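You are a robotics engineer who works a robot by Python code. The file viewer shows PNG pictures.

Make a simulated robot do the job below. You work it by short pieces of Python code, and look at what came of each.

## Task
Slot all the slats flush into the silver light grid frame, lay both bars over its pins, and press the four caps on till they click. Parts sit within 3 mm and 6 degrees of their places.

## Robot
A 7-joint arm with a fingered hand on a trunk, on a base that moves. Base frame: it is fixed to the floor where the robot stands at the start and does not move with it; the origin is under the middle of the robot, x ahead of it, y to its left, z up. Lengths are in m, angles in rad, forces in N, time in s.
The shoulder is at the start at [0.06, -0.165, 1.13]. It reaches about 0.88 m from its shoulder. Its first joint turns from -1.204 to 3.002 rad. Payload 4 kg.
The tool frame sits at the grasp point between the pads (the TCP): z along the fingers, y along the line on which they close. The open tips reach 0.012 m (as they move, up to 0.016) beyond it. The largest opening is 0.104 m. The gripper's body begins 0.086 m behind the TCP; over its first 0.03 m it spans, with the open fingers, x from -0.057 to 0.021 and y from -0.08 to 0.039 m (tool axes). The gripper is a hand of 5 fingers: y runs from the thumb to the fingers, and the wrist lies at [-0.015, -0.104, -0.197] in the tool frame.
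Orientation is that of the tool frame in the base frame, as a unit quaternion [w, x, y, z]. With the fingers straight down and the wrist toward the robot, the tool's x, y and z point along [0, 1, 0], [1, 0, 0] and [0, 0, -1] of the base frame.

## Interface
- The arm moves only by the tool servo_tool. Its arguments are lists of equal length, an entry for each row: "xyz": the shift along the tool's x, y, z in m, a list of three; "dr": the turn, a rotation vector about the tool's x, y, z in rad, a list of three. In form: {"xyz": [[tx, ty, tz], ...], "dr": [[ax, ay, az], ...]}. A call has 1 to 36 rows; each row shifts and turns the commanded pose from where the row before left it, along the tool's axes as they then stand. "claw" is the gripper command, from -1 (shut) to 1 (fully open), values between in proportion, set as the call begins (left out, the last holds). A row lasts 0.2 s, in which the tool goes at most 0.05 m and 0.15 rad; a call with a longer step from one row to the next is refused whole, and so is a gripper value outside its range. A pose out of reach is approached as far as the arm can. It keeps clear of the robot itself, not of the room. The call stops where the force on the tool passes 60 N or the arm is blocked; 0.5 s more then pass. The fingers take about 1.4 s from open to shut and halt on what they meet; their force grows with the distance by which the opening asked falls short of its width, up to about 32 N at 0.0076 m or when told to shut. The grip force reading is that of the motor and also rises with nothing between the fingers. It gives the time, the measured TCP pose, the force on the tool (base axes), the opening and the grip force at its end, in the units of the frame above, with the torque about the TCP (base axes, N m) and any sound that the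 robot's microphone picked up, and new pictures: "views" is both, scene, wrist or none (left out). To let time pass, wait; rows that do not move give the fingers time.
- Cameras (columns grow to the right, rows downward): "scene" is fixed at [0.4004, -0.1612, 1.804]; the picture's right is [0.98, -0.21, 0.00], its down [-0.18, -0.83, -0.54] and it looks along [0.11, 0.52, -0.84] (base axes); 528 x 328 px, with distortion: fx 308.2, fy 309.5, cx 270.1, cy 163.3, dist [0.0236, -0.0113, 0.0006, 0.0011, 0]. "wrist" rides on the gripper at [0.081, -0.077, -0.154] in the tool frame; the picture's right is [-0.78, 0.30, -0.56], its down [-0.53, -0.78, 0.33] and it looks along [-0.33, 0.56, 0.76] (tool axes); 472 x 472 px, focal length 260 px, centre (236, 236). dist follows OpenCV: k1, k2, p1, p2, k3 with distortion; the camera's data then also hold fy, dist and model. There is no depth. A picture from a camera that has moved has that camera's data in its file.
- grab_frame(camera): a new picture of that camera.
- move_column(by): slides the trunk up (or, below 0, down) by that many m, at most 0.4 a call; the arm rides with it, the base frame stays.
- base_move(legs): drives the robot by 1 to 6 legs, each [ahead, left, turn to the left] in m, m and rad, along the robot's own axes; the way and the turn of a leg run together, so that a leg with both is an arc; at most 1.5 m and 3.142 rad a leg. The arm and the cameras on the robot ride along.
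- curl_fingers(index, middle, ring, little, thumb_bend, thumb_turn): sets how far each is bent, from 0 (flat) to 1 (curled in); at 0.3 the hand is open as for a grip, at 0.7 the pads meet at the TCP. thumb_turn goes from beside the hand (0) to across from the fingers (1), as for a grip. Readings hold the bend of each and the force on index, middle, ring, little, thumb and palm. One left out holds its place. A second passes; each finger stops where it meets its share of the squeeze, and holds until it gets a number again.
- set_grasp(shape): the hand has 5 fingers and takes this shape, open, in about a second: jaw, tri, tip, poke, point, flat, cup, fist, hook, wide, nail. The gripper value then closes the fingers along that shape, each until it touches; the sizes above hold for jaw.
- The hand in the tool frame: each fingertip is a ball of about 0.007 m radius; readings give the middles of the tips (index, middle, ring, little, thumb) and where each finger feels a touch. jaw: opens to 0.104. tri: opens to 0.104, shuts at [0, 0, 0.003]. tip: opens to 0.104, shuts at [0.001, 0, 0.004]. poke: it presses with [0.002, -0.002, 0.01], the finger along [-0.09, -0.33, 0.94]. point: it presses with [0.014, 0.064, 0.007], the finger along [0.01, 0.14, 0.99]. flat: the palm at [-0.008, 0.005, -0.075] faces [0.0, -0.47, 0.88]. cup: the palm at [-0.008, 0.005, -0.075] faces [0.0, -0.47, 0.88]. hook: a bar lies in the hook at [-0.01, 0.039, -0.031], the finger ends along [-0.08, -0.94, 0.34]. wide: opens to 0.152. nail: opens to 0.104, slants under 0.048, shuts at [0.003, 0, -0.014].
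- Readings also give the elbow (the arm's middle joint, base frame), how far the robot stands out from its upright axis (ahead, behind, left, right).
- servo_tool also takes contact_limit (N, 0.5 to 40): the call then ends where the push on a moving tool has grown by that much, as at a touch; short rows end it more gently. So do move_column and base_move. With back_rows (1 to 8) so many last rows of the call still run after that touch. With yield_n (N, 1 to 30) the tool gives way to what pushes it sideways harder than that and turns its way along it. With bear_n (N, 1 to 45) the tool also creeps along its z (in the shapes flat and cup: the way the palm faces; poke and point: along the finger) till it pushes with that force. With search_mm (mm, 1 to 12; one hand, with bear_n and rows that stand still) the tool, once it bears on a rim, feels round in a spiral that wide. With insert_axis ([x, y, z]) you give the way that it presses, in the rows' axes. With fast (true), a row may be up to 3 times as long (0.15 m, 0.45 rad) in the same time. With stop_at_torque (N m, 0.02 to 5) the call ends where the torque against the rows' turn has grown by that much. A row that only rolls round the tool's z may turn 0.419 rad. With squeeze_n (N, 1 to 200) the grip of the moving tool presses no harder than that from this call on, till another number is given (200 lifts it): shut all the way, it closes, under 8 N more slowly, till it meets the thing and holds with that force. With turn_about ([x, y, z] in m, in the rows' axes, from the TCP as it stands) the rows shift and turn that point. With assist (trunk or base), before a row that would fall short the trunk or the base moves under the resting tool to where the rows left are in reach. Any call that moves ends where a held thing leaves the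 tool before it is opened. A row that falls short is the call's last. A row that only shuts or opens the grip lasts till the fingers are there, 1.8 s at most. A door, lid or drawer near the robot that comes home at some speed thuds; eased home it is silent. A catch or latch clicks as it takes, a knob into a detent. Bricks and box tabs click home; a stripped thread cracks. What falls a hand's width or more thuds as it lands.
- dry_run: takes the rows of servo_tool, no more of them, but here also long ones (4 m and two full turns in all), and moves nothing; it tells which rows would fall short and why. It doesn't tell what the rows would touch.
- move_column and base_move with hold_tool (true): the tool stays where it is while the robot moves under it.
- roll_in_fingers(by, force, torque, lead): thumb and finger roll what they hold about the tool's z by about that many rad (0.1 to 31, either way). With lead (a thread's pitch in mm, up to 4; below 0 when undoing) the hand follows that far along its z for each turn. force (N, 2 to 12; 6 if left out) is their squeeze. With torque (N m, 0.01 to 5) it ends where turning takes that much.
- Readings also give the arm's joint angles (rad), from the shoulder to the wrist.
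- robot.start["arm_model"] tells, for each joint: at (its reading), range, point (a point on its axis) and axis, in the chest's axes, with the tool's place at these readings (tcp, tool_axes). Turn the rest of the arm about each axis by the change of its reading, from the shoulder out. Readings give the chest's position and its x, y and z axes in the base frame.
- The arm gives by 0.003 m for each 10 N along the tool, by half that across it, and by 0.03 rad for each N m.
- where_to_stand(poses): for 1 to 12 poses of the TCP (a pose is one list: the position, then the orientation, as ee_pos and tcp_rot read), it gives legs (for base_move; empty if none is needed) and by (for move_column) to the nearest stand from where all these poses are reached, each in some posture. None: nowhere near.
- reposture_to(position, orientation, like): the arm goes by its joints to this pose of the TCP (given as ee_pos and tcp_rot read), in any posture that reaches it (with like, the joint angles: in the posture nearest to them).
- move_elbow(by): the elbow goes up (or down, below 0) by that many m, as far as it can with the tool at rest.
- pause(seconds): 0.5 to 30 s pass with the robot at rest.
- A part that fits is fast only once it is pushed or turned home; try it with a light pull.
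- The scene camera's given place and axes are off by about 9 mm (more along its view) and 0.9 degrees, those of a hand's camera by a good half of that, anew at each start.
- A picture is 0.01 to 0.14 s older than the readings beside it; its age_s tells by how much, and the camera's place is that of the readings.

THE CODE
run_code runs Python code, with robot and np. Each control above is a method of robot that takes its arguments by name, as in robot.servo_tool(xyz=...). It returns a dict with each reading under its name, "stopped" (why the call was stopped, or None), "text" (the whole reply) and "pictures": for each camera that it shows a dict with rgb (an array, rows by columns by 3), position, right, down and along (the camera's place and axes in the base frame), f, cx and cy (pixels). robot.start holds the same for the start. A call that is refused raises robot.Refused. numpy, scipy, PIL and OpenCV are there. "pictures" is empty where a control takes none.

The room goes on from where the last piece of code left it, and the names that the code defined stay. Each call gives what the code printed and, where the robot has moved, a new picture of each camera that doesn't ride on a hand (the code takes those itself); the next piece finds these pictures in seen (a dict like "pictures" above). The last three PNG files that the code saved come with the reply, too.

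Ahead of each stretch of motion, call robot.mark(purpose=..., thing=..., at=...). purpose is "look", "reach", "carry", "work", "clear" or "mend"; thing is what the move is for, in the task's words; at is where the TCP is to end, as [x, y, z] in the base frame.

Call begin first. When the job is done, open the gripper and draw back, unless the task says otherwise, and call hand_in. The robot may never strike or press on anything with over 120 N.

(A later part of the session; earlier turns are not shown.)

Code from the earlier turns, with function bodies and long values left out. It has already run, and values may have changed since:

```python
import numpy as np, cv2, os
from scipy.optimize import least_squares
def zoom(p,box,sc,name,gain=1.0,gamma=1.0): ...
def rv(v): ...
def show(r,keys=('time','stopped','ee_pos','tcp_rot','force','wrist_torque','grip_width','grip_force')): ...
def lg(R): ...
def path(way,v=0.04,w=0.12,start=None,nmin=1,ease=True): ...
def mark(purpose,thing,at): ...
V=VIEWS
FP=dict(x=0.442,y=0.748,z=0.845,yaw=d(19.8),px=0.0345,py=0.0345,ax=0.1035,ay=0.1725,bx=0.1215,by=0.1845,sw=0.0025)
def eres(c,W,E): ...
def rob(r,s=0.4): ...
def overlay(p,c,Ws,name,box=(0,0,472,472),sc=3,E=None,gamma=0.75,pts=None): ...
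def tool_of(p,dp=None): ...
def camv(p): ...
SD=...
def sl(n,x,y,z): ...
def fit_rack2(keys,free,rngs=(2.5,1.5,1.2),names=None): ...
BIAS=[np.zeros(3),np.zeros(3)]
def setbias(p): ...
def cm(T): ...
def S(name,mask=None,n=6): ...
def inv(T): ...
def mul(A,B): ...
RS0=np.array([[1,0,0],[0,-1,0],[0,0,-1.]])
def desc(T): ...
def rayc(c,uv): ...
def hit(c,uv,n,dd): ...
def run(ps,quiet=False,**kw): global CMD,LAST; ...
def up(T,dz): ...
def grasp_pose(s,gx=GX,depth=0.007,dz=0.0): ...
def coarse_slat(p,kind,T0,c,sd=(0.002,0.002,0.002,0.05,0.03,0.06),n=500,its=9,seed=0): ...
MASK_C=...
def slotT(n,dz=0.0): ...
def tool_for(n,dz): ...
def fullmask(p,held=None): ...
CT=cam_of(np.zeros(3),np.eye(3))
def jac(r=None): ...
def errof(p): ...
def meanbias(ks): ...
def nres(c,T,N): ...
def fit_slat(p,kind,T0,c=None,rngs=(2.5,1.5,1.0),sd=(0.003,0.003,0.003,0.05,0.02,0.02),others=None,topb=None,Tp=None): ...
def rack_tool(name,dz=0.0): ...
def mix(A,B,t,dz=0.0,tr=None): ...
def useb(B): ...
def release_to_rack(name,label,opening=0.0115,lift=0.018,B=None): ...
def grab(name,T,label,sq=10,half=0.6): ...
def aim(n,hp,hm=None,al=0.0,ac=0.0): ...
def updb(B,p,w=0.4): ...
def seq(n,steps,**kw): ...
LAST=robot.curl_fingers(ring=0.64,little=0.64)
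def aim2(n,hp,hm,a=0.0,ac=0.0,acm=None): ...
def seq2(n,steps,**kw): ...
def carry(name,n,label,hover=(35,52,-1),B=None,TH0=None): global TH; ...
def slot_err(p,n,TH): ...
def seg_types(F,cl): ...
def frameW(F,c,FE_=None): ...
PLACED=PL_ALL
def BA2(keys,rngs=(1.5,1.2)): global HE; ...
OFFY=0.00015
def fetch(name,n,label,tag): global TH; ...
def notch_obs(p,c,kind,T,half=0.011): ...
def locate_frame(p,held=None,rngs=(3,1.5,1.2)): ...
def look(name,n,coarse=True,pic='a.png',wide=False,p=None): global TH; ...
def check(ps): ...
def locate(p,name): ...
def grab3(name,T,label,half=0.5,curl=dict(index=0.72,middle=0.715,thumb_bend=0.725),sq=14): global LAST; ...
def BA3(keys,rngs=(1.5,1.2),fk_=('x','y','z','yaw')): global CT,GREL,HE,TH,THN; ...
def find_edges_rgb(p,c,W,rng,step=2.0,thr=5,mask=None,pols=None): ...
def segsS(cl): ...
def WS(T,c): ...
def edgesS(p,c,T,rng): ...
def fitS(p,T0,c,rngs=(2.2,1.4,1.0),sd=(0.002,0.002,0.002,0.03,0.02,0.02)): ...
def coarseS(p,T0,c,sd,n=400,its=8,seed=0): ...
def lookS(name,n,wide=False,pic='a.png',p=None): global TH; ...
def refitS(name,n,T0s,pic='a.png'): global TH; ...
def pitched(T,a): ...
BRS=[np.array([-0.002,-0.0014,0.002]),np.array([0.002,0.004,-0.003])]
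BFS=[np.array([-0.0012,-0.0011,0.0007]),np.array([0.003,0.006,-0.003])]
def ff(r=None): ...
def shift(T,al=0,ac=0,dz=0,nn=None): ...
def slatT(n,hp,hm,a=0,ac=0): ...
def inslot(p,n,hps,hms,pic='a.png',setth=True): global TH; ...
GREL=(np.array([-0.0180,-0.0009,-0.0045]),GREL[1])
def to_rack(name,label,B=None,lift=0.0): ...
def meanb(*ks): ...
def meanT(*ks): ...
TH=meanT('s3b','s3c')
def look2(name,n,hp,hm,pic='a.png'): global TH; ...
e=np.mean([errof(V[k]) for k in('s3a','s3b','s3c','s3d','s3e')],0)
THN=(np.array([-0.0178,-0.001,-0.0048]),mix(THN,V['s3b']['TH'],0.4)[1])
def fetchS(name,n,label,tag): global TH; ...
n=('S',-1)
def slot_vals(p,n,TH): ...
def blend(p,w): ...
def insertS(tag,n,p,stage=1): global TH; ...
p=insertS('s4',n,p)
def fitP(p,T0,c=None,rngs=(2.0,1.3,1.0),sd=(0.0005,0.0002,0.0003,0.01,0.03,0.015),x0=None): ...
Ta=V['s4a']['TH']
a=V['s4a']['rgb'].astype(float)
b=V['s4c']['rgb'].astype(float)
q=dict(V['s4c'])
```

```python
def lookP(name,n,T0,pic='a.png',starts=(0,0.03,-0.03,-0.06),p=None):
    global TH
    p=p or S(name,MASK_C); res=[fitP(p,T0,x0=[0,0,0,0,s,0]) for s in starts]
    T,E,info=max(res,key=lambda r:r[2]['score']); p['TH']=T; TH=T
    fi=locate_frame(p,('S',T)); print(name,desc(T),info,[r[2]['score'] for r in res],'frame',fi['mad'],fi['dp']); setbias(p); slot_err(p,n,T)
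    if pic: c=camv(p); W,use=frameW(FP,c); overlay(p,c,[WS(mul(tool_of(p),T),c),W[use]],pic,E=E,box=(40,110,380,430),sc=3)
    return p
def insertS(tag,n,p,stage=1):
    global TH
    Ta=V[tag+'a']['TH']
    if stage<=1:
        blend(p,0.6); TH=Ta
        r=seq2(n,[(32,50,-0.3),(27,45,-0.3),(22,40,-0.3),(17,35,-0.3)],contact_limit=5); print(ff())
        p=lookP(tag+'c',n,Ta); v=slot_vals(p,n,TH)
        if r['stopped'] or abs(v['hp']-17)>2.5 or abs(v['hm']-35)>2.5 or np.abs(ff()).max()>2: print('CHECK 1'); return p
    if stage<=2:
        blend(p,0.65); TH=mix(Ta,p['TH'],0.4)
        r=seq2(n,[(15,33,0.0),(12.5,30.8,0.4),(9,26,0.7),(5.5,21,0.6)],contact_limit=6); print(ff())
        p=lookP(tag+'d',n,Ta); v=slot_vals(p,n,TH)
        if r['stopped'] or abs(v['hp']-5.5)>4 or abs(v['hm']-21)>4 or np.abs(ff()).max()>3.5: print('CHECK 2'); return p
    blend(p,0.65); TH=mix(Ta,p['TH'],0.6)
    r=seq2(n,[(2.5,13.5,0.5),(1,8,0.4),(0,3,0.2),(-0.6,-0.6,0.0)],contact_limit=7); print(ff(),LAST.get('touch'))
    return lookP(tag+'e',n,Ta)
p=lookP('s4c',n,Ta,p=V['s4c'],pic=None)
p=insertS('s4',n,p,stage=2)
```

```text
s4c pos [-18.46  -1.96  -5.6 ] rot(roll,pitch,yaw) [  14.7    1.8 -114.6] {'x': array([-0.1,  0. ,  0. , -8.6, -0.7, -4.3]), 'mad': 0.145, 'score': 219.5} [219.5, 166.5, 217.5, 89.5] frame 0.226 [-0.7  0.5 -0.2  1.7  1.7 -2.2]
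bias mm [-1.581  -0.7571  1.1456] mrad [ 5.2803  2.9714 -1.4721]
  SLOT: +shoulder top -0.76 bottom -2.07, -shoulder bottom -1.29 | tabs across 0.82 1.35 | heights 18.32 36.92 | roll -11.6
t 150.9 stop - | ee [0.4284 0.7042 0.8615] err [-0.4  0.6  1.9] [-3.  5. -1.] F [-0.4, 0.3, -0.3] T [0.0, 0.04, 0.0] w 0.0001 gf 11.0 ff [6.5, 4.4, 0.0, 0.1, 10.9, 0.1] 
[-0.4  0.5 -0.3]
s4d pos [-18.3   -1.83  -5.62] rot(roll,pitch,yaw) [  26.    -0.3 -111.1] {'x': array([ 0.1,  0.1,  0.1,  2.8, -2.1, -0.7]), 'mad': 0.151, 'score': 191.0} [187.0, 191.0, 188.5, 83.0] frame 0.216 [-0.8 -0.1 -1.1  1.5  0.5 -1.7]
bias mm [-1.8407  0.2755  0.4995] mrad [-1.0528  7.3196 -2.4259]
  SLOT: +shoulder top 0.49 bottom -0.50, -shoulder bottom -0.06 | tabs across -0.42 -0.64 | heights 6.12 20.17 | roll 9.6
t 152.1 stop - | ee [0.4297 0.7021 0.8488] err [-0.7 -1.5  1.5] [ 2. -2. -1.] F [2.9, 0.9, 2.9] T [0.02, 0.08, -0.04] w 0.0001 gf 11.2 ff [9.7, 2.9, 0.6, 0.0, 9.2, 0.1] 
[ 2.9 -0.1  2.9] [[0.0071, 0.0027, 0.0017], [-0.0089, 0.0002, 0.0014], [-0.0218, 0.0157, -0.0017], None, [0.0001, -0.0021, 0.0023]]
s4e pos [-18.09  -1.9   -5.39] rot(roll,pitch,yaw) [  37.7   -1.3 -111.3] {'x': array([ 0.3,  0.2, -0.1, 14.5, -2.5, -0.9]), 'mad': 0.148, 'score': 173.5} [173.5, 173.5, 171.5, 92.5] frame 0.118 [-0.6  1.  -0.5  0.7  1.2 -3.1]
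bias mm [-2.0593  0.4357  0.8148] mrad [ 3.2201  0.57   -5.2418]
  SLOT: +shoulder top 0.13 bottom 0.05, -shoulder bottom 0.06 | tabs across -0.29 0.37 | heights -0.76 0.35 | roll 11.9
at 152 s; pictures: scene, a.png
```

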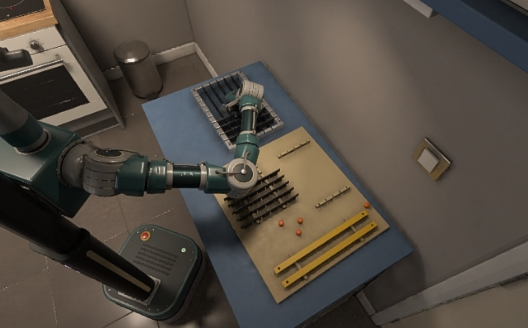

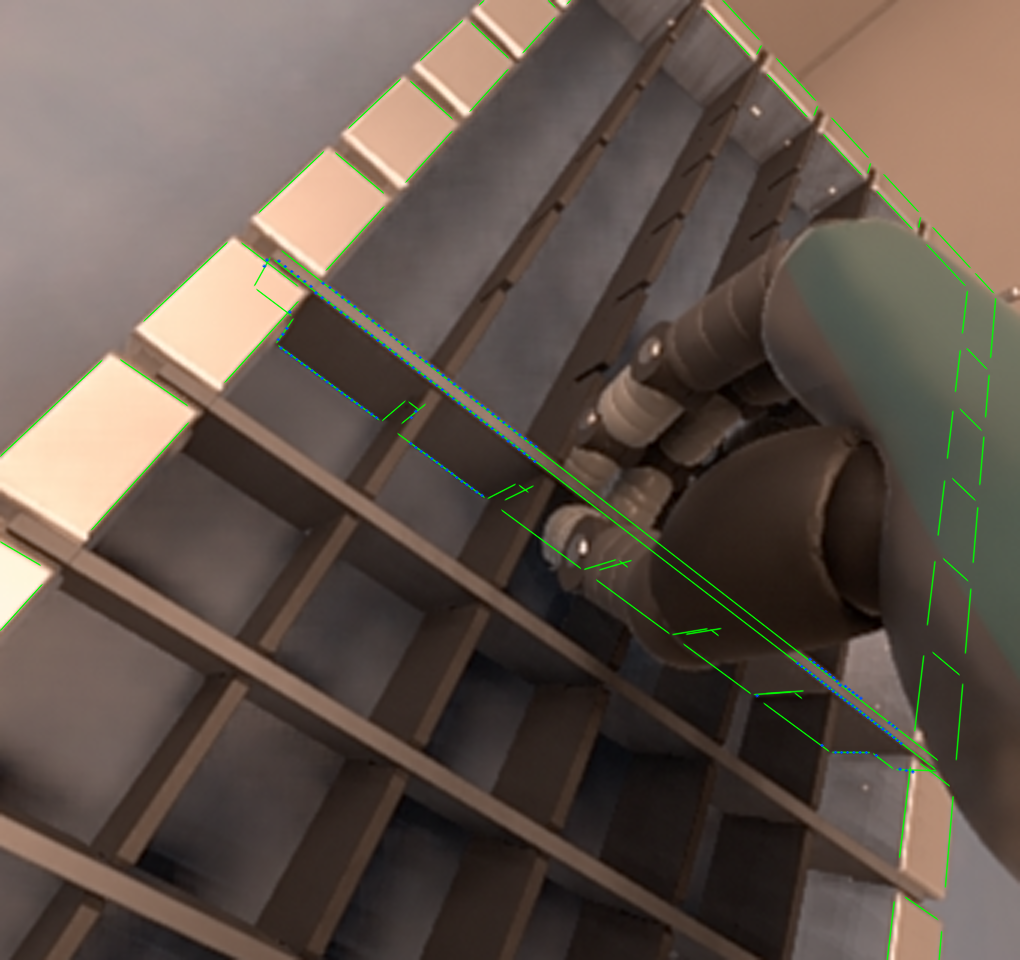

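```python
PLACED[n]=slotT(n)
THN=mix(THN,V['s4a']['TH'],0.6); print(desc(THN))
n=('S',0); p=fetchS('S5',n,'fifth short slat','s5a')
```

```text
pos [-18.13  -1.47  -5.27] rot(roll,pitch,yaw) [  32.8   -0.3 -106.3]
t 156.0 stop - | ee [0.4284 0.3606 0.8728] err [-0.6  0.3  0.7] [-1.  4. -1.] F [0.2, 0.3, 0.4] T [0.02, 0.04, -0.02] w 0.0088 gf 0.1 ff [0.0, 0.0, 0.0, 0.1, 0.0, 0.0] 
S5 pos [-18.11  -1.32  11.9 ] rot(roll,pitch,yaw) [ 41.    4.3 -63.6] inliers 380 dp [-1.4 -0.   0.5 -7.3 -1.5  3.1] bias [-2.6 -0.2  0.8 -9.5  2.5  3. ]
t 157.1 stop - | ee [0.428  0.3601 0.8561] err [-1.  -0.6  0.5] [-2.  6.  1.] F [-1.0, -0.1, -0.6] T [0.0, -0.01, -0.01] w 0.0088 gf 0.0 ff [0.0, 0.0, 0.0, 0.0, 0.1, 0.0] 
time 158.1 | force [-1.0, 0.5, 2.3] | finger forces [4.1, 3.6, 0.0, 0.0, 6.7, 0.0] | fingertips [[0.0057, 0.0068, 0.0029], [-0.0122, 0.0049, 0.0036], [-0.0276, 0.0122, -0.0004], [-0.0414, 0.015, -0.0117], [0.0004, -0.0081, 0.005]]
t 162.0 stop - | ee [0.4157 0.7359 0.8937] err [-2.8  0.5  2.3] [-0.  5. -6.] F [-0.5, 0.5, 0.3] T [0.01, -0.01, 0.02] w 0.0002 gf 7.0 ff [4.0, 2.6, 0.0, 0.0, 6.6, 0.0] 
s5a pos [-17.59  -6.12  -4.82] rot(roll,pitch,yaw) [-158.7   10.3 -128.9] {'n': (242, 1), 'mad': 0.153, 'sd': array([0.21, 0.27, 0.56, 2.62, 5.84, 2.3 ]), 'crease': 0.15, 'score': 225.5} [56.0, 117.5, 225.5] 
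  frame {'n': 283, 'mad': 0.205, 'dp': array([-1.3,  0.3, -0.4,  2.3, -0.2, -0.4]), 'slats': [(88, 0.18), (84, -0.01), (68, -0.12), (60, 0.0), (28, -0.27), (33, 0.41)]}
bias mm [-4.4412  0.7282  1.5958] mrad [ 2.7649  4.1444 -6.8676]
  SLOT: +shoulder top 1.66 bottom 0.41, -shoulder bottom 1.13 | tabs across -2.45 3.30 | heights 37.25 54.14 | roll -193.3
at 162 s; pictures: scene, a.png
```

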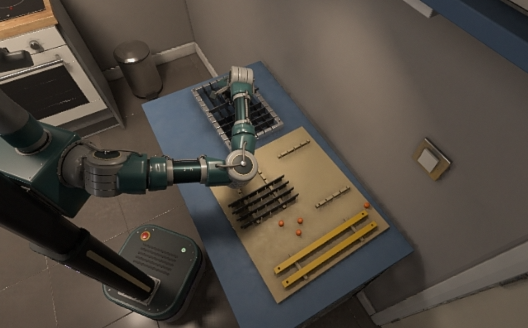

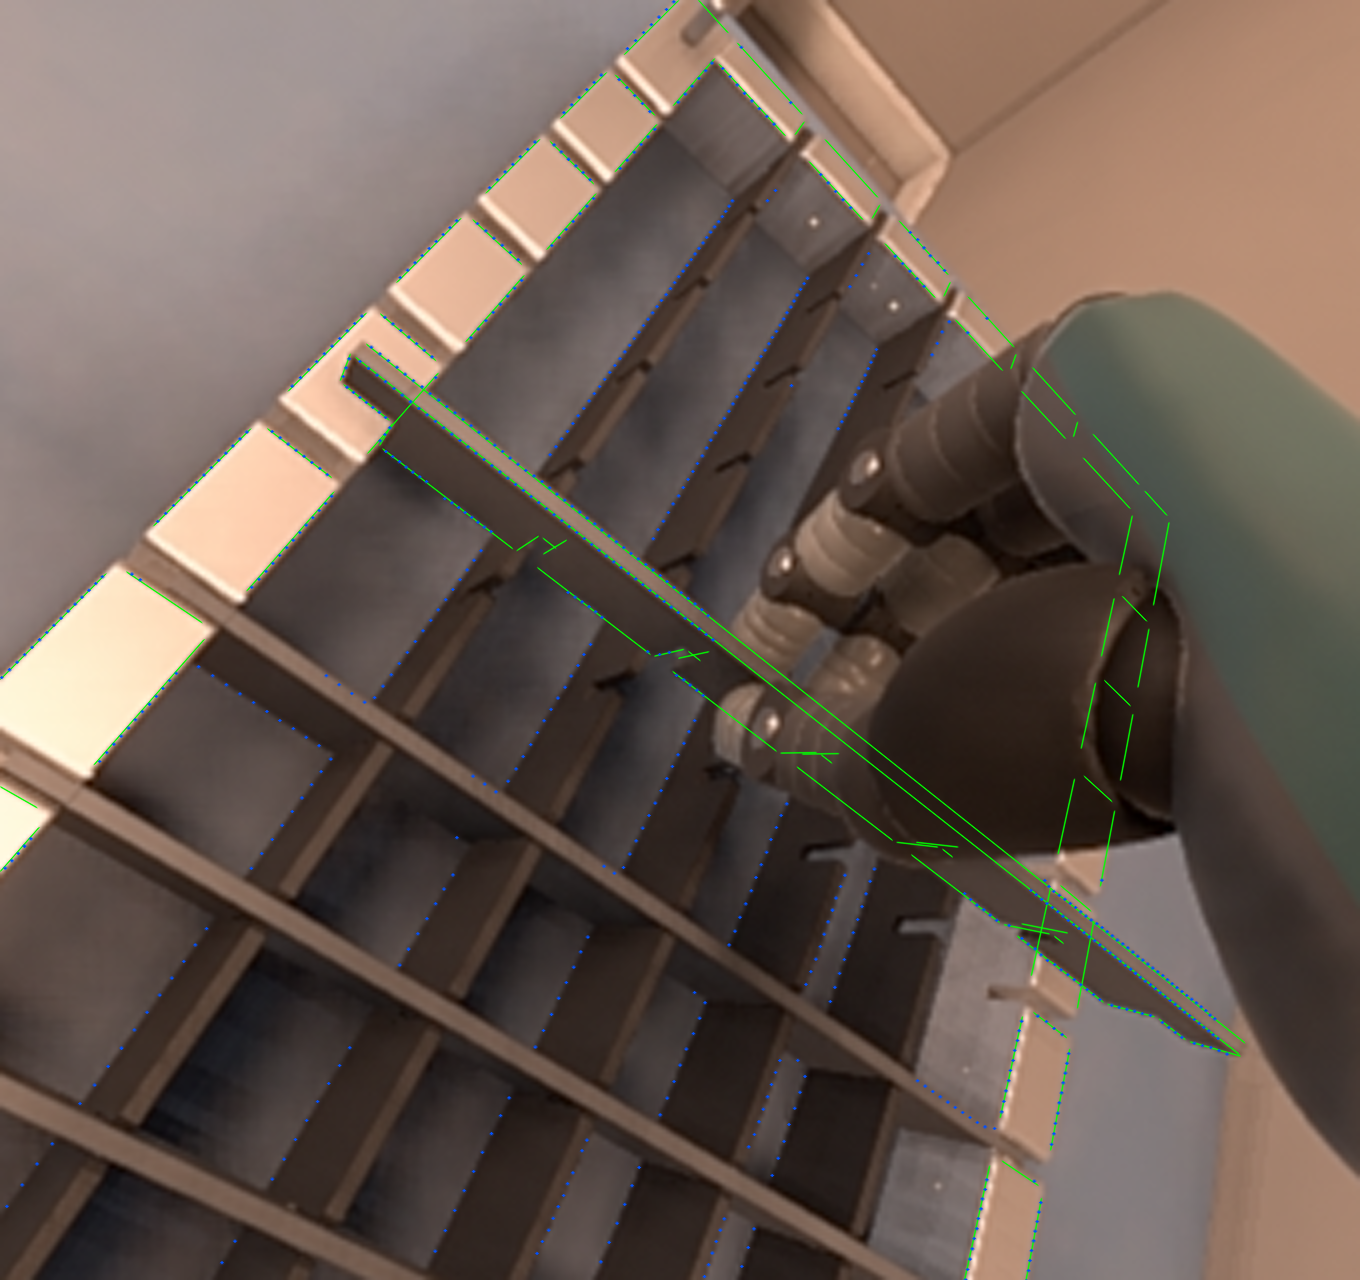

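```python
mark('carry','fifth short slat',aim2(n,0,0)[0])
LAST=robot.curl_fingers(thumb_bend=0.725); show(LAST,('time','force','finger forces','fingertips','bend'))
TH=mix(V['s5a']['TH'],THN,0.5)
def lookW(name,n,T0s,pic='a.png',p=None):
    global TH
    p=p or S(name,MASK_C); sd=(0.0006,0.0008,0.0007,0.04,0.015,0.025)
    res=[fitS(p,T1,CT) for T0 in T0s for T1 in [T0]+[coarseS(p,T0,CT,sd,seed=s) for s in(0,1)]]
    TH,E,info=max(res,key=lambda r:r[2]['score']); p['TH']=TH
    fi=locate_frame(p,('S',TH)); print(name,desc(TH),info,[r[2]['score'] for r in res],'\n  frame',fi['mad'],fi['dp']); setbias(p); slot_err(p,n,TH)
    if pic: c=camv(p); W,use=frameW(FP,c); overlay(p,c,[WS(mul(tool_of(p),TH),c),W[use]],pic,E=E,box=(40,110,380,430),sc=3)
    return p
V['s5z']=V['s5a']; p=lookW('s5a',n,[V['s5z']['TH'],TH,THN])
```

```text
time 163.3 | force [0.2, 1.1, -1.5] | finger forces [5.9, 3.1, 0.1, 0.1, 9.0, 0.0] | fingertips [[0.0055, 0.0049, 0.0031], [-0.0123, 0.007, 0.0043], [-0.0259, 0.0122, 0.0012], [-0.0414, 0.015, -0.0117], [-0.0015, -0.0076, 0.0018]] | bend [0.71, 0.7, 0.66, 0.66, 0.68, 1.0]
s5a pos [-16.87   2.14  -0.98] rot(roll,pitch,yaw) [  89.2   16.9 -211.2] {'n': (54, 0), 'mad': 0.302, 'sd': array([0.24, 0.41, 0.51, 8.15, 6.86, 4.78]), 'crease': -0.12, 'score': 42.0} [15.5, 23.0, 18.5, 17.0, 29.5, 32.0, 18.5, 38.0, 42.0] 
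  frame 0.212 [-1.3  0.4 -0.4  1.9 -0.  -1.3]
bias mm [-4.1461  0.8658  1.6488] mrad [ 2.3091  4.3951 -7.8551]
  SLOT: +shoulder top 1.62 bottom 0.18, -shoulder bottom 2.46 | tabs across -15.81 7.52 | heights 30.99 52.66 | roll 50.8
at 163 s; pictures: scene, a.png
```

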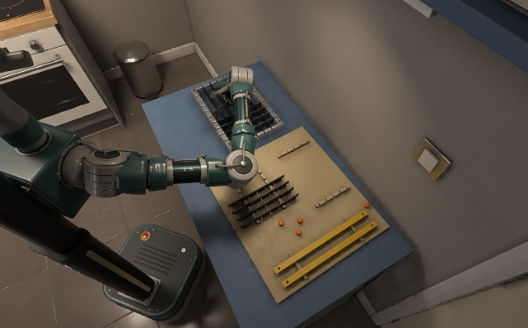

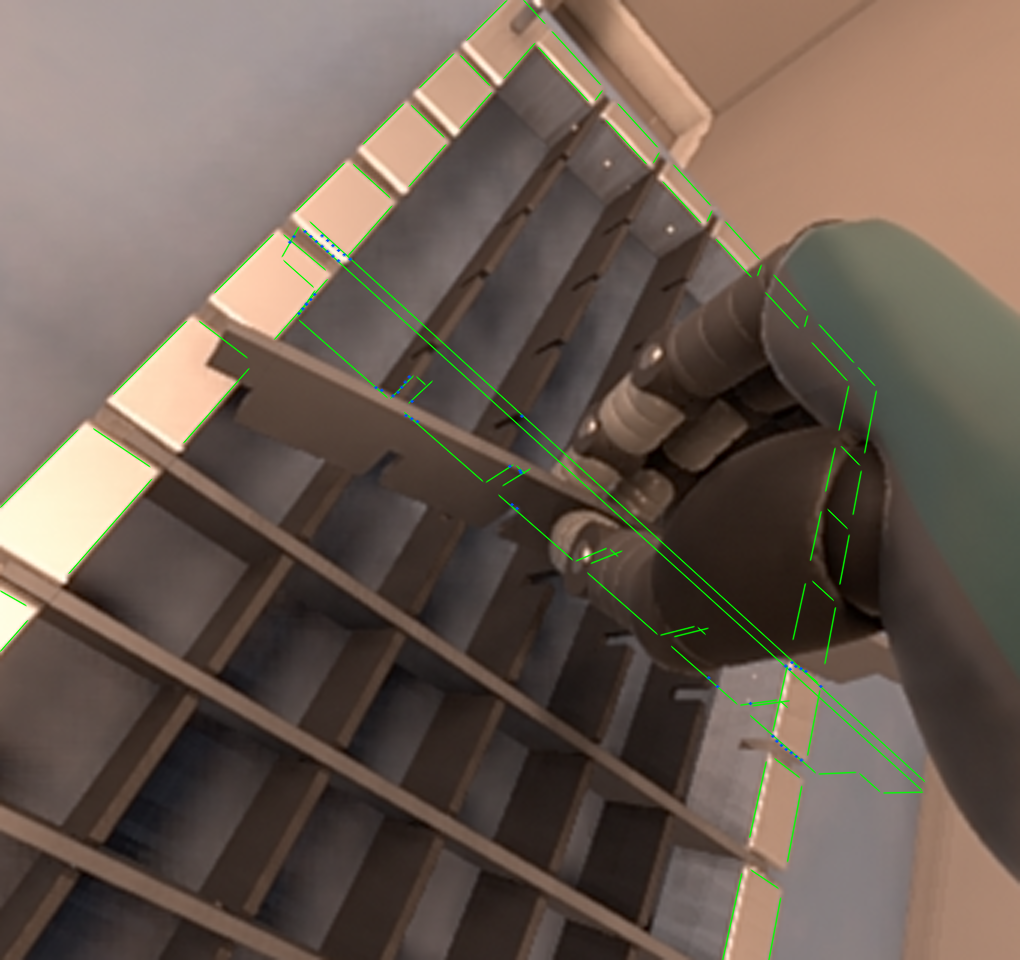

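```python
def mkTH(roll,pitch,yaw,pinch=(0,-1.0,3.0),depth=8,x=-17.8):
    R=rv(np.array([roll,pitch,yaw])*1e-3); 
    R0=THN[1]@rv(-descv(THN)); R=R0@R
    return (np.array(pinch)*1e-3+R@np.array([x,0,depth])*1e-3,R)
```

```text
at 163 s; pictures: none, as the robot has not moved
```

```python
def mkTH(roll,pitch,yaw,pinch=(0,-1.0,3.0),depth=8,x=-17.8):
    R=RS0@rv(np.array([roll,pitch,yaw])*1e-3)
    return (np.array(pinch)*1e-3+R@np.array([x,0,depth])*1e-3,R)
print(desc(mkTH(33,0,-106)), RS0)
p=lookW('s5a',n,[mkTH(r_,0,y_) for r_ in(80,160) for y_ in(70,110,150)],p=V['s5a'])
```

```text
pos [-17.71  -2.62  -5.03] rot(roll,pitch,yaw) [  33.    0. -106.] [[ 1.  0.  0.]
 [ 0. -1.  0.]
 [ 0.  0. -1.]]
s5a pos [-19.26   2.72  -5.1 ] rot(roll,pitch,yaw) [209.5  -7.1 110.2] {'n': (153, 0), 'mad': 0.131, 'sd': array([0.11, 0.27, 0.35, 4.5 , 3.49, 1.99]), 'crease': 0.07, 'score': 165.5} [154.0, 156.0, 156.0, 60.0, 165.5, 165.5, 100.5, 152.5, 165.5, 156.0, 163.0, 164.5, 153.5, 164.5, 164.5, 98.0, 164.5, 164.5] 
  frame 0.223 [-1.3  0.2 -0.3  2.3  0.2 -0.8]
bias mm [-4.1274  0.7263  1.6901] mrad [ 2.6514  4.6286 -7.3657]
  SLOT: +shoulder top -1.79 bottom -3.35, -shoulder bottom 1.61 | tabs across 19.34 -25.22 | heights 39.32 53.47 | roll 184.9
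at 163 s; pictures: a.png
```

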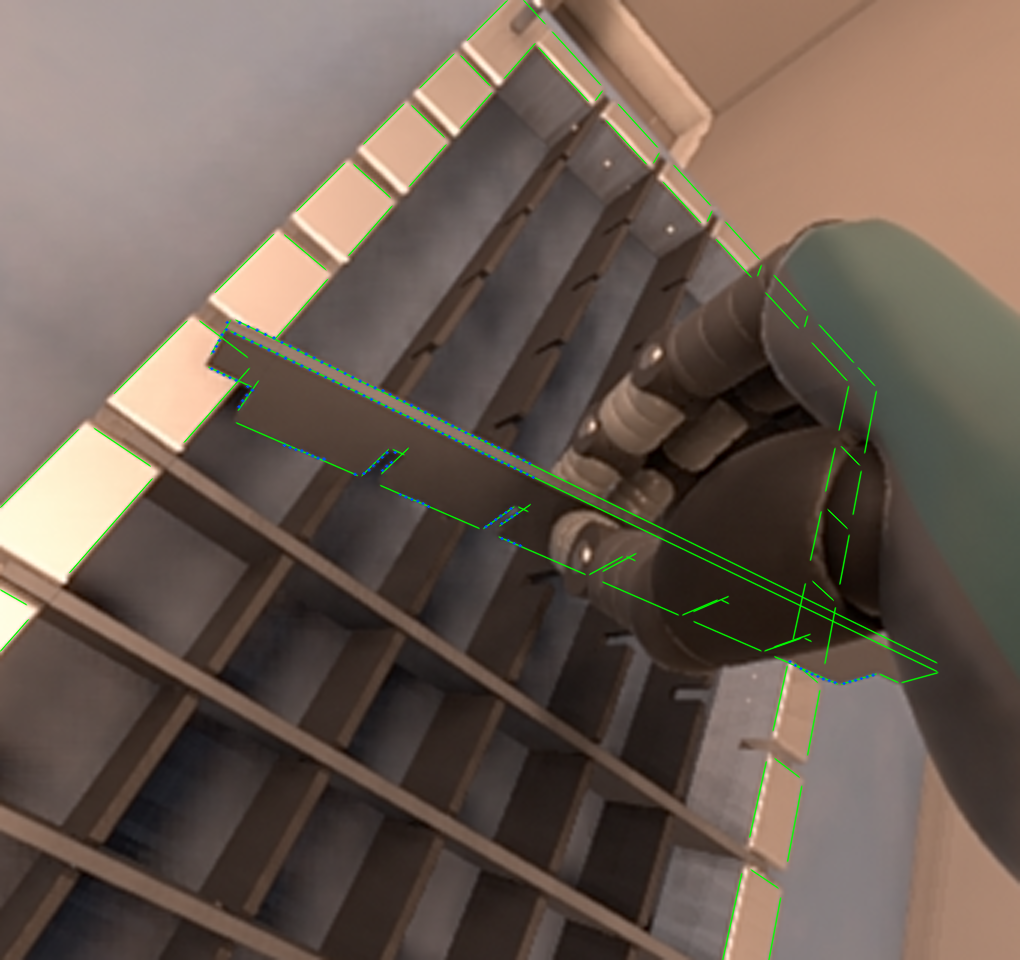

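```python
blend(p,0.6)
ps=path([cm(aim2(n,33,51,-0.3))],0.02,0.08,nmin=3); print(len(ps)); check(ps)
r=run(ps); print(ff())
V['s5y']=V['s5a']; p=lookS('s5b',n,pic=None); p=lookP('s5b',n,V['s5a']['TH'],p=p)
```

```text
5
t 164.6 stop - | ee [0.4162 0.734  0.8873] err [-2.2 -1.3 -0.3] [-6.  1. -0.] F [-0.2, 0.1, 0.0] T [0.0, -0.03, -0.03] w 0.0001 gf 10.9 ff [6.3, 3.9, 0.0, 0.0, 10.3, 0.0] 
[-0.2  0.2  0. ]
s5b pos [-19.36  -0.25  -6.77] rot(roll,pitch,yaw) [157.9  22.  -10. ] {'n': (178, 1), 'mad': 0.123, 'sd': array([0.11, 0.31, 0.37, 3.69, 3.97, 2.93]), 'crease': 0.09, 'score': 165.0} [41.5, 165.0, 127.0] 
  frame {'n': 300, 'mad': 0.16, 'dp': array([-0.2,  1.2, -0. ,  2.7,  0.5, -1.1]), 'slats': [(93, 0.16), (83, 0.01), (108, -0.08), (40, -0.16), (33, 0.41), (32, 0.07), (38, 0.59)]}
bias mm [-2.9591 -0.6782 -0.5583] mrad [-3.0877  0.7666 -1.8751]
  SLOT: +shoulder top -1.19 bottom -2.82, -shoulder bottom -0.31 | tabs across -8.94 16.25 | heights 30.60 52.46 | roll -49.8
s5b pos [-19.71   2.63  -4.28] rot(roll,pitch,yaw) [209.2 -61.2  95.5] {'x': array([ -0. ,  -0.2,   0.3,  -3.3, -55.2,  -8.9]), 'mad': 0.391, 'score': 30.0} [22.0, 16.5, 23.0, 30.0] frame 0.156 [-0.2  1.2 -0.   2.6  0.6 -1.2]
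bias mm [-2.9471 -0.6817 -0.5592] mrad [-3.1424  0.8215 -1.9644]
  SLOT: +shoulder top 0.31 bottom -0.16, -shoulder bottom -0.06 | tabs across 0.55 1.62 | heights 36.28 43.00 | roll 2.6
at 165 s; pictures: scene, a.png
```

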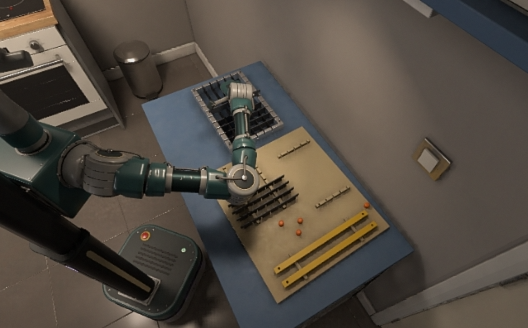

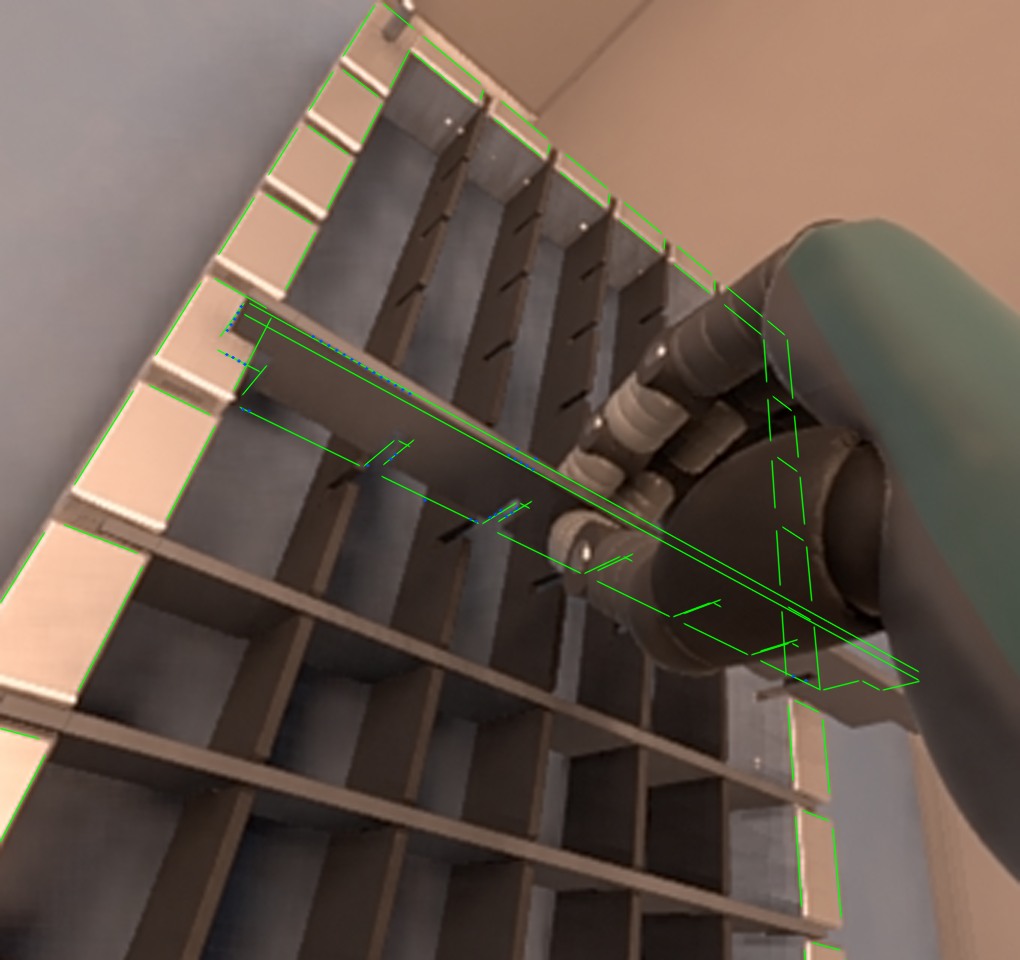

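```python
p=lookW('s5b',n,[mkTH(158,22,-10,x=-19.3,depth=9)],p=V['s5b'],pic=None); print(LAST['fingertips'])
LAST=robot.pause(seconds=1.0); show(LAST,('time','force','finger forces','fingertips','bend'))
p=lookW('s5b2',n,[TH,mix(TH,THN,0.4)])
```

```text
s5b pos [-19.24  -0.09  -6.5 ] rot(roll,pitch,yaw) [159.2  28.5 -13.6] {'n': (178, 0), 'mad': 0.122, 'sd': array([0.1 , 0.25, 0.33, 3.44, 3.33, 2.17]), 'crease': 0.08, 'score': 179.0} [179.0, 176.5, 175.5] 
  frame 0.16 [-0.2  1.2 -0.   2.6  0.5 -1.1]
bias mm [-2.9599 -0.6736 -0.5605] mrad [-3.1082  0.7737 -1.8808]
  SLOT: +shoulder top -1.32 bottom -3.04, -shoulder bottom -0.29 | tabs across -9.60 16.52 | heights 29.72 52.86 | roll -48.3
[[0.0047, 0.0049, 0.0043], [-0.0106, 0.0048, 0.0029], [-0.0259, 0.0122, 0.0012], [-0.0414, 0.015, -0.0117], [-0.0015, -0.0076, 0.0018]]
time 165.6 | force [0.7, 0.7, -0.4] | finger forces [6.3, 3.8, 0.0, 0.0, 10.2, 0.0] | fingertips [[0.0047, 0.0049, 0.0043], [-0.0106, 0.0048, 0.0029], [-0.0259, 0.0122, 0.0012], [-0.0414, 0.015, -0.0117], [-0.0015, -0.0076, 0.0018]] | bend [0.71, 0.71, 0.66, 0.66, 0.68, 1.0]
s5b2 pos [-19.22  -0.03  -6.39] rot(roll,pitch,yaw) [160.   29.5 -14.2] {'n': (178, 0), 'mad': 0.118, 'sd': array([0.1 , 0.24, 0.31, 3.36, 3.17, 2.06]), 'crease': 0.09, 'score': 179.5} [179.5, 177.0, 177.0, 113.0, 179.5, 177.0] 
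  frame 0.166 [-0.2  1.1 -0.2  1.9  0.3 -0.6]
bias mm [-3.0682 -0.637  -0.8145] mrad [-3.3889  0.91   -0.8299]
  SLOT: +shoulder top -1.24 bottom -2.97, -shoulder bottom -0.22 | tabs across -9.72 16.32 | heights 29.30 52.57 | roll -47.3
at 166 s; pictures: scene, a.png
```

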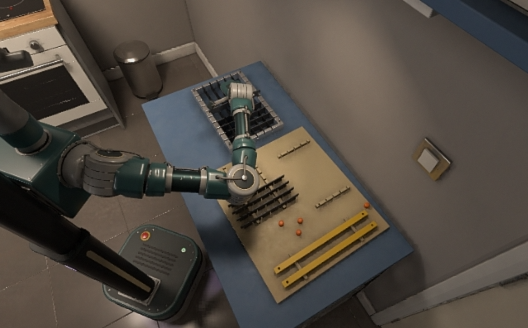

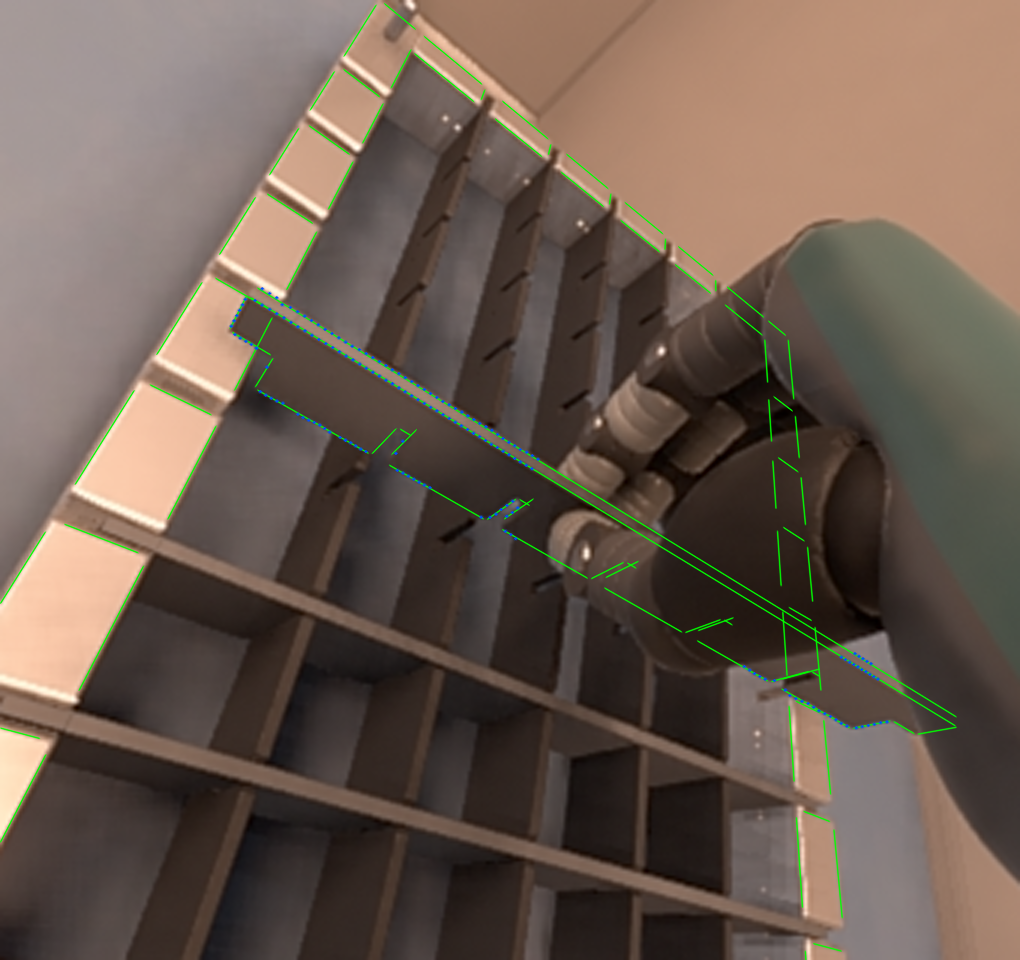

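```python
blend(p,0.5)
r=run(path([cm(aim2(n,31.5,50,-0.4))],0.02,0.05,nmin=3)); print(ff())
p=lookP('s5a',n,V['s5b2']['TH']); v=slot_vals(p,n,TH)
def stage1b(tag,n,p):
    global TH
    Ta=V[tag+'a']['TH']; blend(p,0.6); TH=Ta
    r=seq2(n,[(27,45,-0.3),(22,40,-0.3),(17,35,-0.3)],contact_limit=5); print(ff())
    p=lookP(tag+'c',n,Ta); v=slot_vals(p,n,TH)
    if r['stopped'] or abs(v['hp']-17)>2.5 or abs(v['hm']-35)>2.5 or np.abs(ff()).max()>2: print('CHECK 1'); return p
    return insertS(tag,n,p,stage=2)
if max(abs(v['acp']),abs(v['acm']))<2 and abs(v['hp']-31.5)<2.5 and p['TH'] is TH and np.abs(lg(TH[1].T@V['s5b2']['TH'][1])).max()<0.012: p=stage1b('s5',n,p)
```

```text
t 166.7 stop - | ee [0.4159 0.7352 0.8874] err [-2.  -1.   0.2] [-2.  4. -0.] F [-0.7, 0.1, 0.1] T [-0.03, 0.01, 0.0] w 0.0001 gf 10.3 ff [6.3, 3.9, 0.0, 0.0, 10.2, 0.2] 
[-0.7  0.4  0.1]
s5a pos [-19.28  -0.06  -6.43] rot(roll,pitch,yaw) [160.1  28.6 -13.9] {'x': array([-0.1,  0. ,  0.1,  0.1, -0.8,  0.4]), 'mad': 0.129, 'score': 205.5} [204.5, 205.5, 205.5, 137.0] frame 0.233 [-0.3  1.  -0.1  3.2  2.1 -1.3]
bias mm [-2.9759 -0.1707 -0.2839] mrad [ 1.4015  5.9939 -2.4361]
  SLOT: +shoulder top -0.36 bottom -1.62, -shoulder bottom -0.90 | tabs across -0.03 -0.08 | heights 31.68 49.57 | roll -3.0
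t 167.7 stop - | ee [0.4166 0.7349 0.8714] err [-1.2 -1.2 -1.1] [0. 6. 0.] F [-0.2, 0.3, 0.3] T [0.01, -0.01, 0.0] w 0.0001 gf 10.6 ff [6.4, 3.9, 0.0, 0.0, 10.1, 0.0] 
[-0.2  0.4  0.3]
s5c pos [-19.24  -0.25  -6.6 ] rot(roll,pitch,yaw) [143.9  34.8 -18.8] {'x': array([ -0. ,  -0. ,   0. , -16.2,   5.6,  -5.6]), 'mad': 0.149, 'score': 195.5} [195.5, 195.5, 195.5, 110.5] frame 0.18 [-0.3  0.3  0.7  2.8  0.1 -2.2]
bias mm [-2.3321 -0.7366 -0.8092] mrad [ 2.9606  6.6241 -2.2749]
  SLOT: +shoulder top -0.73 bottom -2.07, -shoulder bottom -1.26 | tabs across 0.16 1.31 | heights 15.96 34.98 | roll -18.9
t 169.0 stop - | ee [0.4159 0.7361 0.8609] err [-0.9 -0.1  0.6] [-5.  1. -1.] F [-0.7, 0.8, -0.3] T [0.01, 0.02, -0.03] w 0.0001 gf 10.8 ff [6.4, 3.9, 0.0, 0.1, 10.3, 0.0] 
[-0.5  1.  -0.3]
s5d pos [-19.32  -0.26  -6.41] rot(roll,pitch,yaw) [151.5  24.8 -19.3] {'x': array([-0. ,  0. ,  0. , -8.5, -4.3, -5.2]), 'mad': 0.173, 'score': 155.0} [155.0, 29.5, 155.0, 100.0] frame 0.128 [-1.2  0.  -0.4  1.2  1.1 -0.8]
bias mm [-1.6946  0.0229 -0.1144] mrad [-2.3259  3.2531 -2.9775]
  SLOT: +shoulder top -0.29 bottom -1.30, -shoulder bottom -0.84 | tabs across -0.42 0.23 | heights 6.44 20.75 | roll 2.9
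t 170.3 stop - | ee [0.4158 0.7357 0.8481] err [-1.9 -0.6  0.6] [-0. -0. -5.] F [0.3, 0.9, 2.7] T [0.01, -0.02, -0.02] w 0.0001 gf 11.6 ff [6.4, 5.3, 0.8, 0.0, 10.4, 0.0] 
[0.5 0.8 2.7] [[0.0035, 0.001, 0.0022], [-0.0113, -0.0003, 0.0018], [-0.022, 0.0119, 0.0005], None, [-0.0012, -0.0007, 0.0014]]
s5e pos [-19.2   -0.15  -6.4 ] rot(roll,pitch,yaw) [149.9  20.7 -18.4] {'x': array([  0.1,  -0.1,   0.1, -10.1,  -8.3,  -4. ]), 'mad': 0.153, 'score': 154.5} [154.5, 132.5, 152.0, 112.0] frame 0.125 [-1.   0.5 -0.   1.1  1.6 -0.6]
bias mm [-2.602   0.0621  0.0899] mrad [-0.4138  0.8844 -5.0453]
  SLOT: +shoulder top 0.63 bottom 0.67, -shoulder bottom 0.67 | tabs across -0.69 -0.05 | heights -0.03 -0.60 | roll -4.6
at 170 s; pictures: scene, a.png
```

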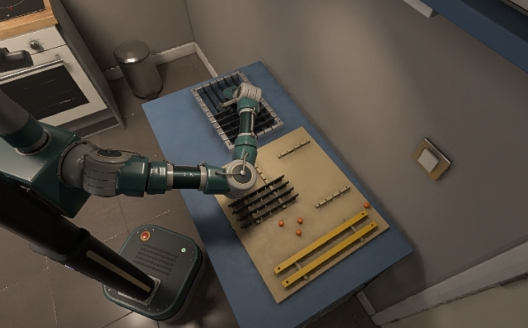

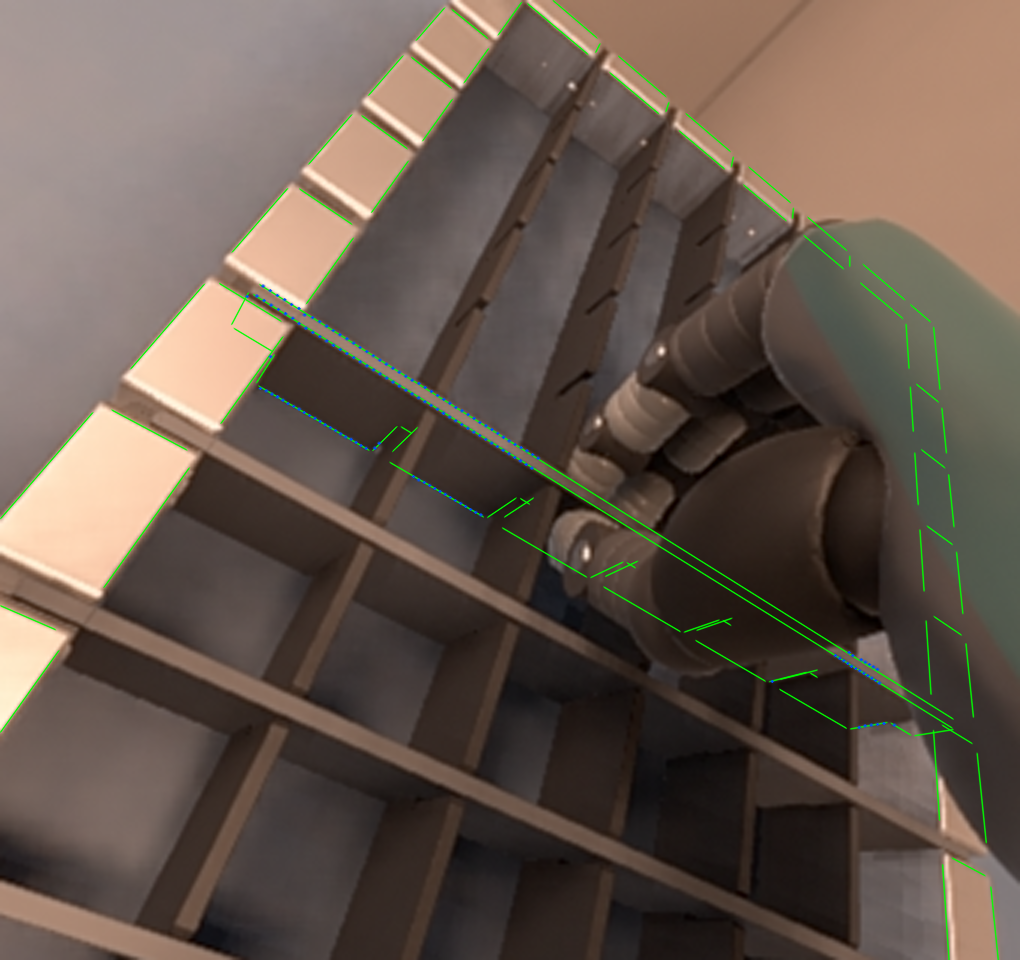

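```python
PLACED[n]=slotT(n)
def fetchS(name,n,label,tag):
    global TH,LAST
    p,T,E=release_to_rack(name,label,opening=0.010,B=BRS)
    if np.abs(T[0]-[GREL[0][0],GREL[0][1],GREL[0][2]+0.017]).max()>0.0045: print('off'); return p
    updb(BRS,p,0.4)
    if not grab3(name,T,label): return None
    if LAST['finger forces'][4]<8.5:
        LAST=robot.curl_fingers(thumb_bend=0.725); show(LAST,('time','force','finger forces','fingertips'))
    carry(name,n,label,hover=(36,53,-0.2),B=BFS)
    f=np.array(LAST['fingertips'])*1e3
    return lookW(tag,n,[THN,mkTH(150,15,-20,x=-19),mkTH(-160,0,-100,pinch=(0,-2.5,3))] if abs(LAST['finger forces'][4]-10.8)>1.5 else [THN,mkTH(110,10,-50,x=-18.5)])
n=('S',1); p=fetchS('S6',n,'sixth short slat','s6a')
```

```text
t 174.5 stop - | ee [0.4366 0.3323 0.8726] err [-2.6 -1.   0.3] [-0. -1. -1.] F [-0.2, -0.2, 0.3] T [-0.02, -0.01, 0.02] w 0.0106 gf 0.1 ff [0.1, 0.0, 0.1, 0.1, 0.0, 0.0] 
S6 pos [-19.76  -0.62  12.62] rot(roll,pitch,yaw) [ 53.   -1.5 -59.1] inliers 336 dp [-0.9  0.   0.8 -0.9  1.3  2.9] bias [-3.9 -1.7  1.2 -0.3  2.1  0. ]
t 175.6 stop - | ee [0.4396 0.3347 0.8557] err [-0.9 -0.3  0.5] [ 0. -1. -1.] F [0.5, 0.0, 0.0] T [0.02, 0.0, 0.01] w 0.0106 gf 0.0 ff [0.0, 0.0, 0.0, 0.1, 0.0, 0.1] 
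time 176.7 | force [0.4, -1.1, 0.6] | finger forces [5.1, 5.3, 0.0, 0.0, 10.5, 0.0] | fingertips [[0.005, 0.0071, 0.0028], [-0.0104, 0.0061, 0.0036], [-0.0277, 0.0133, -0.0005], [-0.043, 0.0132, -0.0121], [0.001, -0.0071, 0.0029]]
t 181.0 stop - | ee [0.407  0.7659 0.8927] err [-0.3 -1.7  0.9] [-3. -0.  2.] F [-0.2, 0.0, 0.1] T [0.02, 0.0, -0.02] w 0.0 gf 10.0 ff [6.2, 4.1, 0.0, 0.1, 10.4, 0.0] 
s6a pos [-15.25  -2.88  -5.97] rot(roll,pitch,yaw) [ -30.6   26.8 -133.1] {'n': (231, 1), 'mad': 0.135, 'sd': array([0.16, 0.2 , 0.36, 2.65, 3.97, 2.  ]), 'crease': 0.13, 'score': 244.5} [81.0, 242.5, 244.5, 16.0, 242.0, 244.5] 
  frame 0.171 [-1.3 -0.2 -0.2  1.8  2.2 -1.1]
bias mm [-1.9997 -1.6183  0.1028] mrad [-0.243   1.3899  0.3512]
  SLOT: +shoulder top 2.00 bottom 0.41, -shoulder bottom 1.59 | tabs across -0.42 4.84 | heights 34.20 56.55 | roll -64.4
at 181 s; pictures: scene, a.png
```

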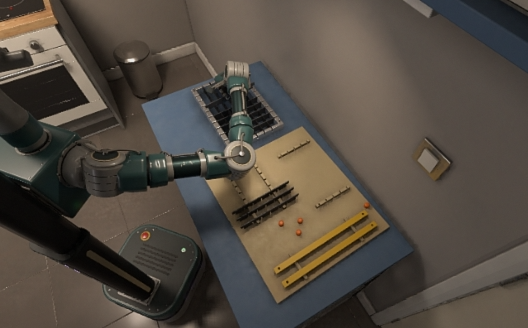

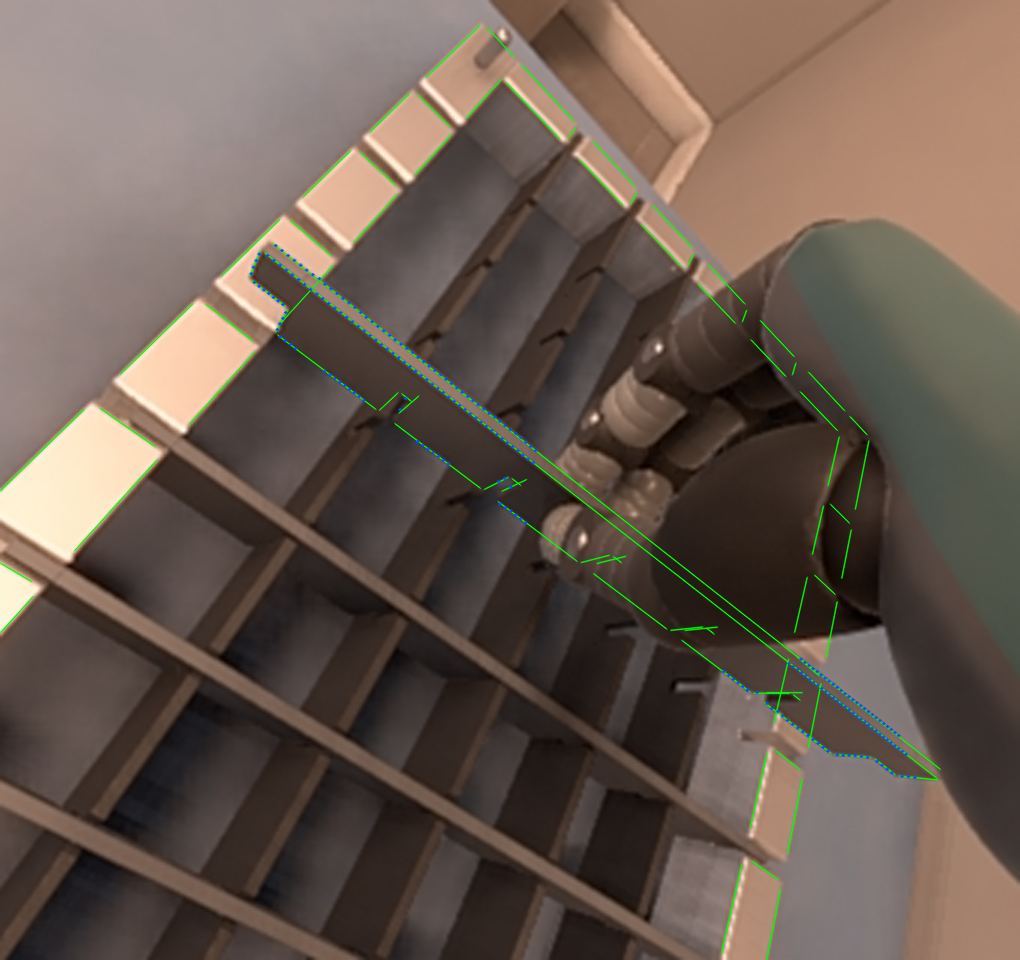

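```python
p=insertS('s6',n,p)
```

```text
t 182.3 stop - | ee [0.409  0.7707 0.8734] err [-0.2  0.5  0.5] [1. 4. 2.] F [0.0, -0.8, -0.7] T [0.0, 0.0, -0.02] w 0.0 gf 10.4 ff [6.2, 4.0, 0.1, 0.0, 10.4, 0.0] 
[-0.4 -0.7 -0.7]
s6c pos [-15.33  -2.95  -5.96] rot(roll,pitch,yaw) [ -30.8   26.5 -134.6] {'x': array([-0.1,  0. , -0. , -0.2, -0.3, -1.5]), 'mad': 0.116, 'score': 230.0} [230.0, 230.0, 229.0, 89.5] frame 0.165 [-0.6 -0.4 -0.5  1.9  1.  -3. ]
bias mm [-1.4543 -0.3451 -0.6491] mrad [ 2.4309  4.0103 -3.084 ]
  SLOT: +shoulder top -1.28 bottom -2.53, -shoulder bottom -1.82 | tabs across -0.76 0.06 | heights 16.47 34.33 | roll -3.0
t 183.6 stop - | ee [0.407  0.7694 0.8614] err [-1.1  0.   0.6] [ 0.  5. -2.] F [0.0, 0.3, -0.3] T [0.03, -0.03, 0.01] w 0.0 gf 10.2 ff [6.0, 4.3, 0.0, 0.0, 10.3, 0.0] 
[ 0.   0.3 -0.3]
s6d pos [-15.21  -2.87  -6.  ] rot(roll,pitch,yaw) [ -30.8   29.4 -129.5] {'x': array([ 0. ,  0. , -0. , -0.5,  2.6,  3.6]), 'mad': 0.138, 'score': 208.0} [208.0, 205.5, 73.5, 85.0] frame 0.133 [-0.7  0.6 -0.1  1.9  1.5 -1.7]
bias mm [-1.86    0.0267  0.4397] mrad [ 2.4224  7.3933 -6.0885]
  SLOT: +shoulder top 0.62 bottom -0.47, -shoulder bottom 0.07 | tabs across -0.40 -0.54 | heights 6.46 21.88 | roll -2.1
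t 184.9 stop - | ee [0.4075 0.7692 0.8494] err [-2.2 -0.5  2. ] [2. 3. 1.] F [0.1, 0.7, 2.3] T [0.0, -0.01, 0.05] w 0.0 gf 12.4 ff [6.1, 6.9, 0.0, 0.1, 10.6, 0.0] 
[0.2 0.7 2.3] [[0.0064, 0.0015, 0.0033], [-0.0108, 0.0009, 0.0025], None, None, [0.0007, -0.002, 0.0031]]
s6e pos [-15.22  -2.89  -5.97] rot(roll,pitch,yaw) [ -30.2   26.  -134.5] {'x': array([ 0. , -0. ,  0. ,  0.4, -0.7, -1.4]), 'mad': 0.175, 'score': 203.5} [202.0, 203.5, 196.0, 106.5] frame 0.109 [-0.4  0.5 -0.7  0.2  2.  -2.5]
bias mm [-2.5855 -0.334   0.7783] mrad [ 1.7949  4.1871 -3.0346]
  SLOT: +shoulder top 0.70 bottom 0.71, -shoulder bottom 0.71 | tabs across -0.26 0.13 | heights 0.05 -0.06 | roll 1.4
at 185 s; pictures: scene, a.png
```

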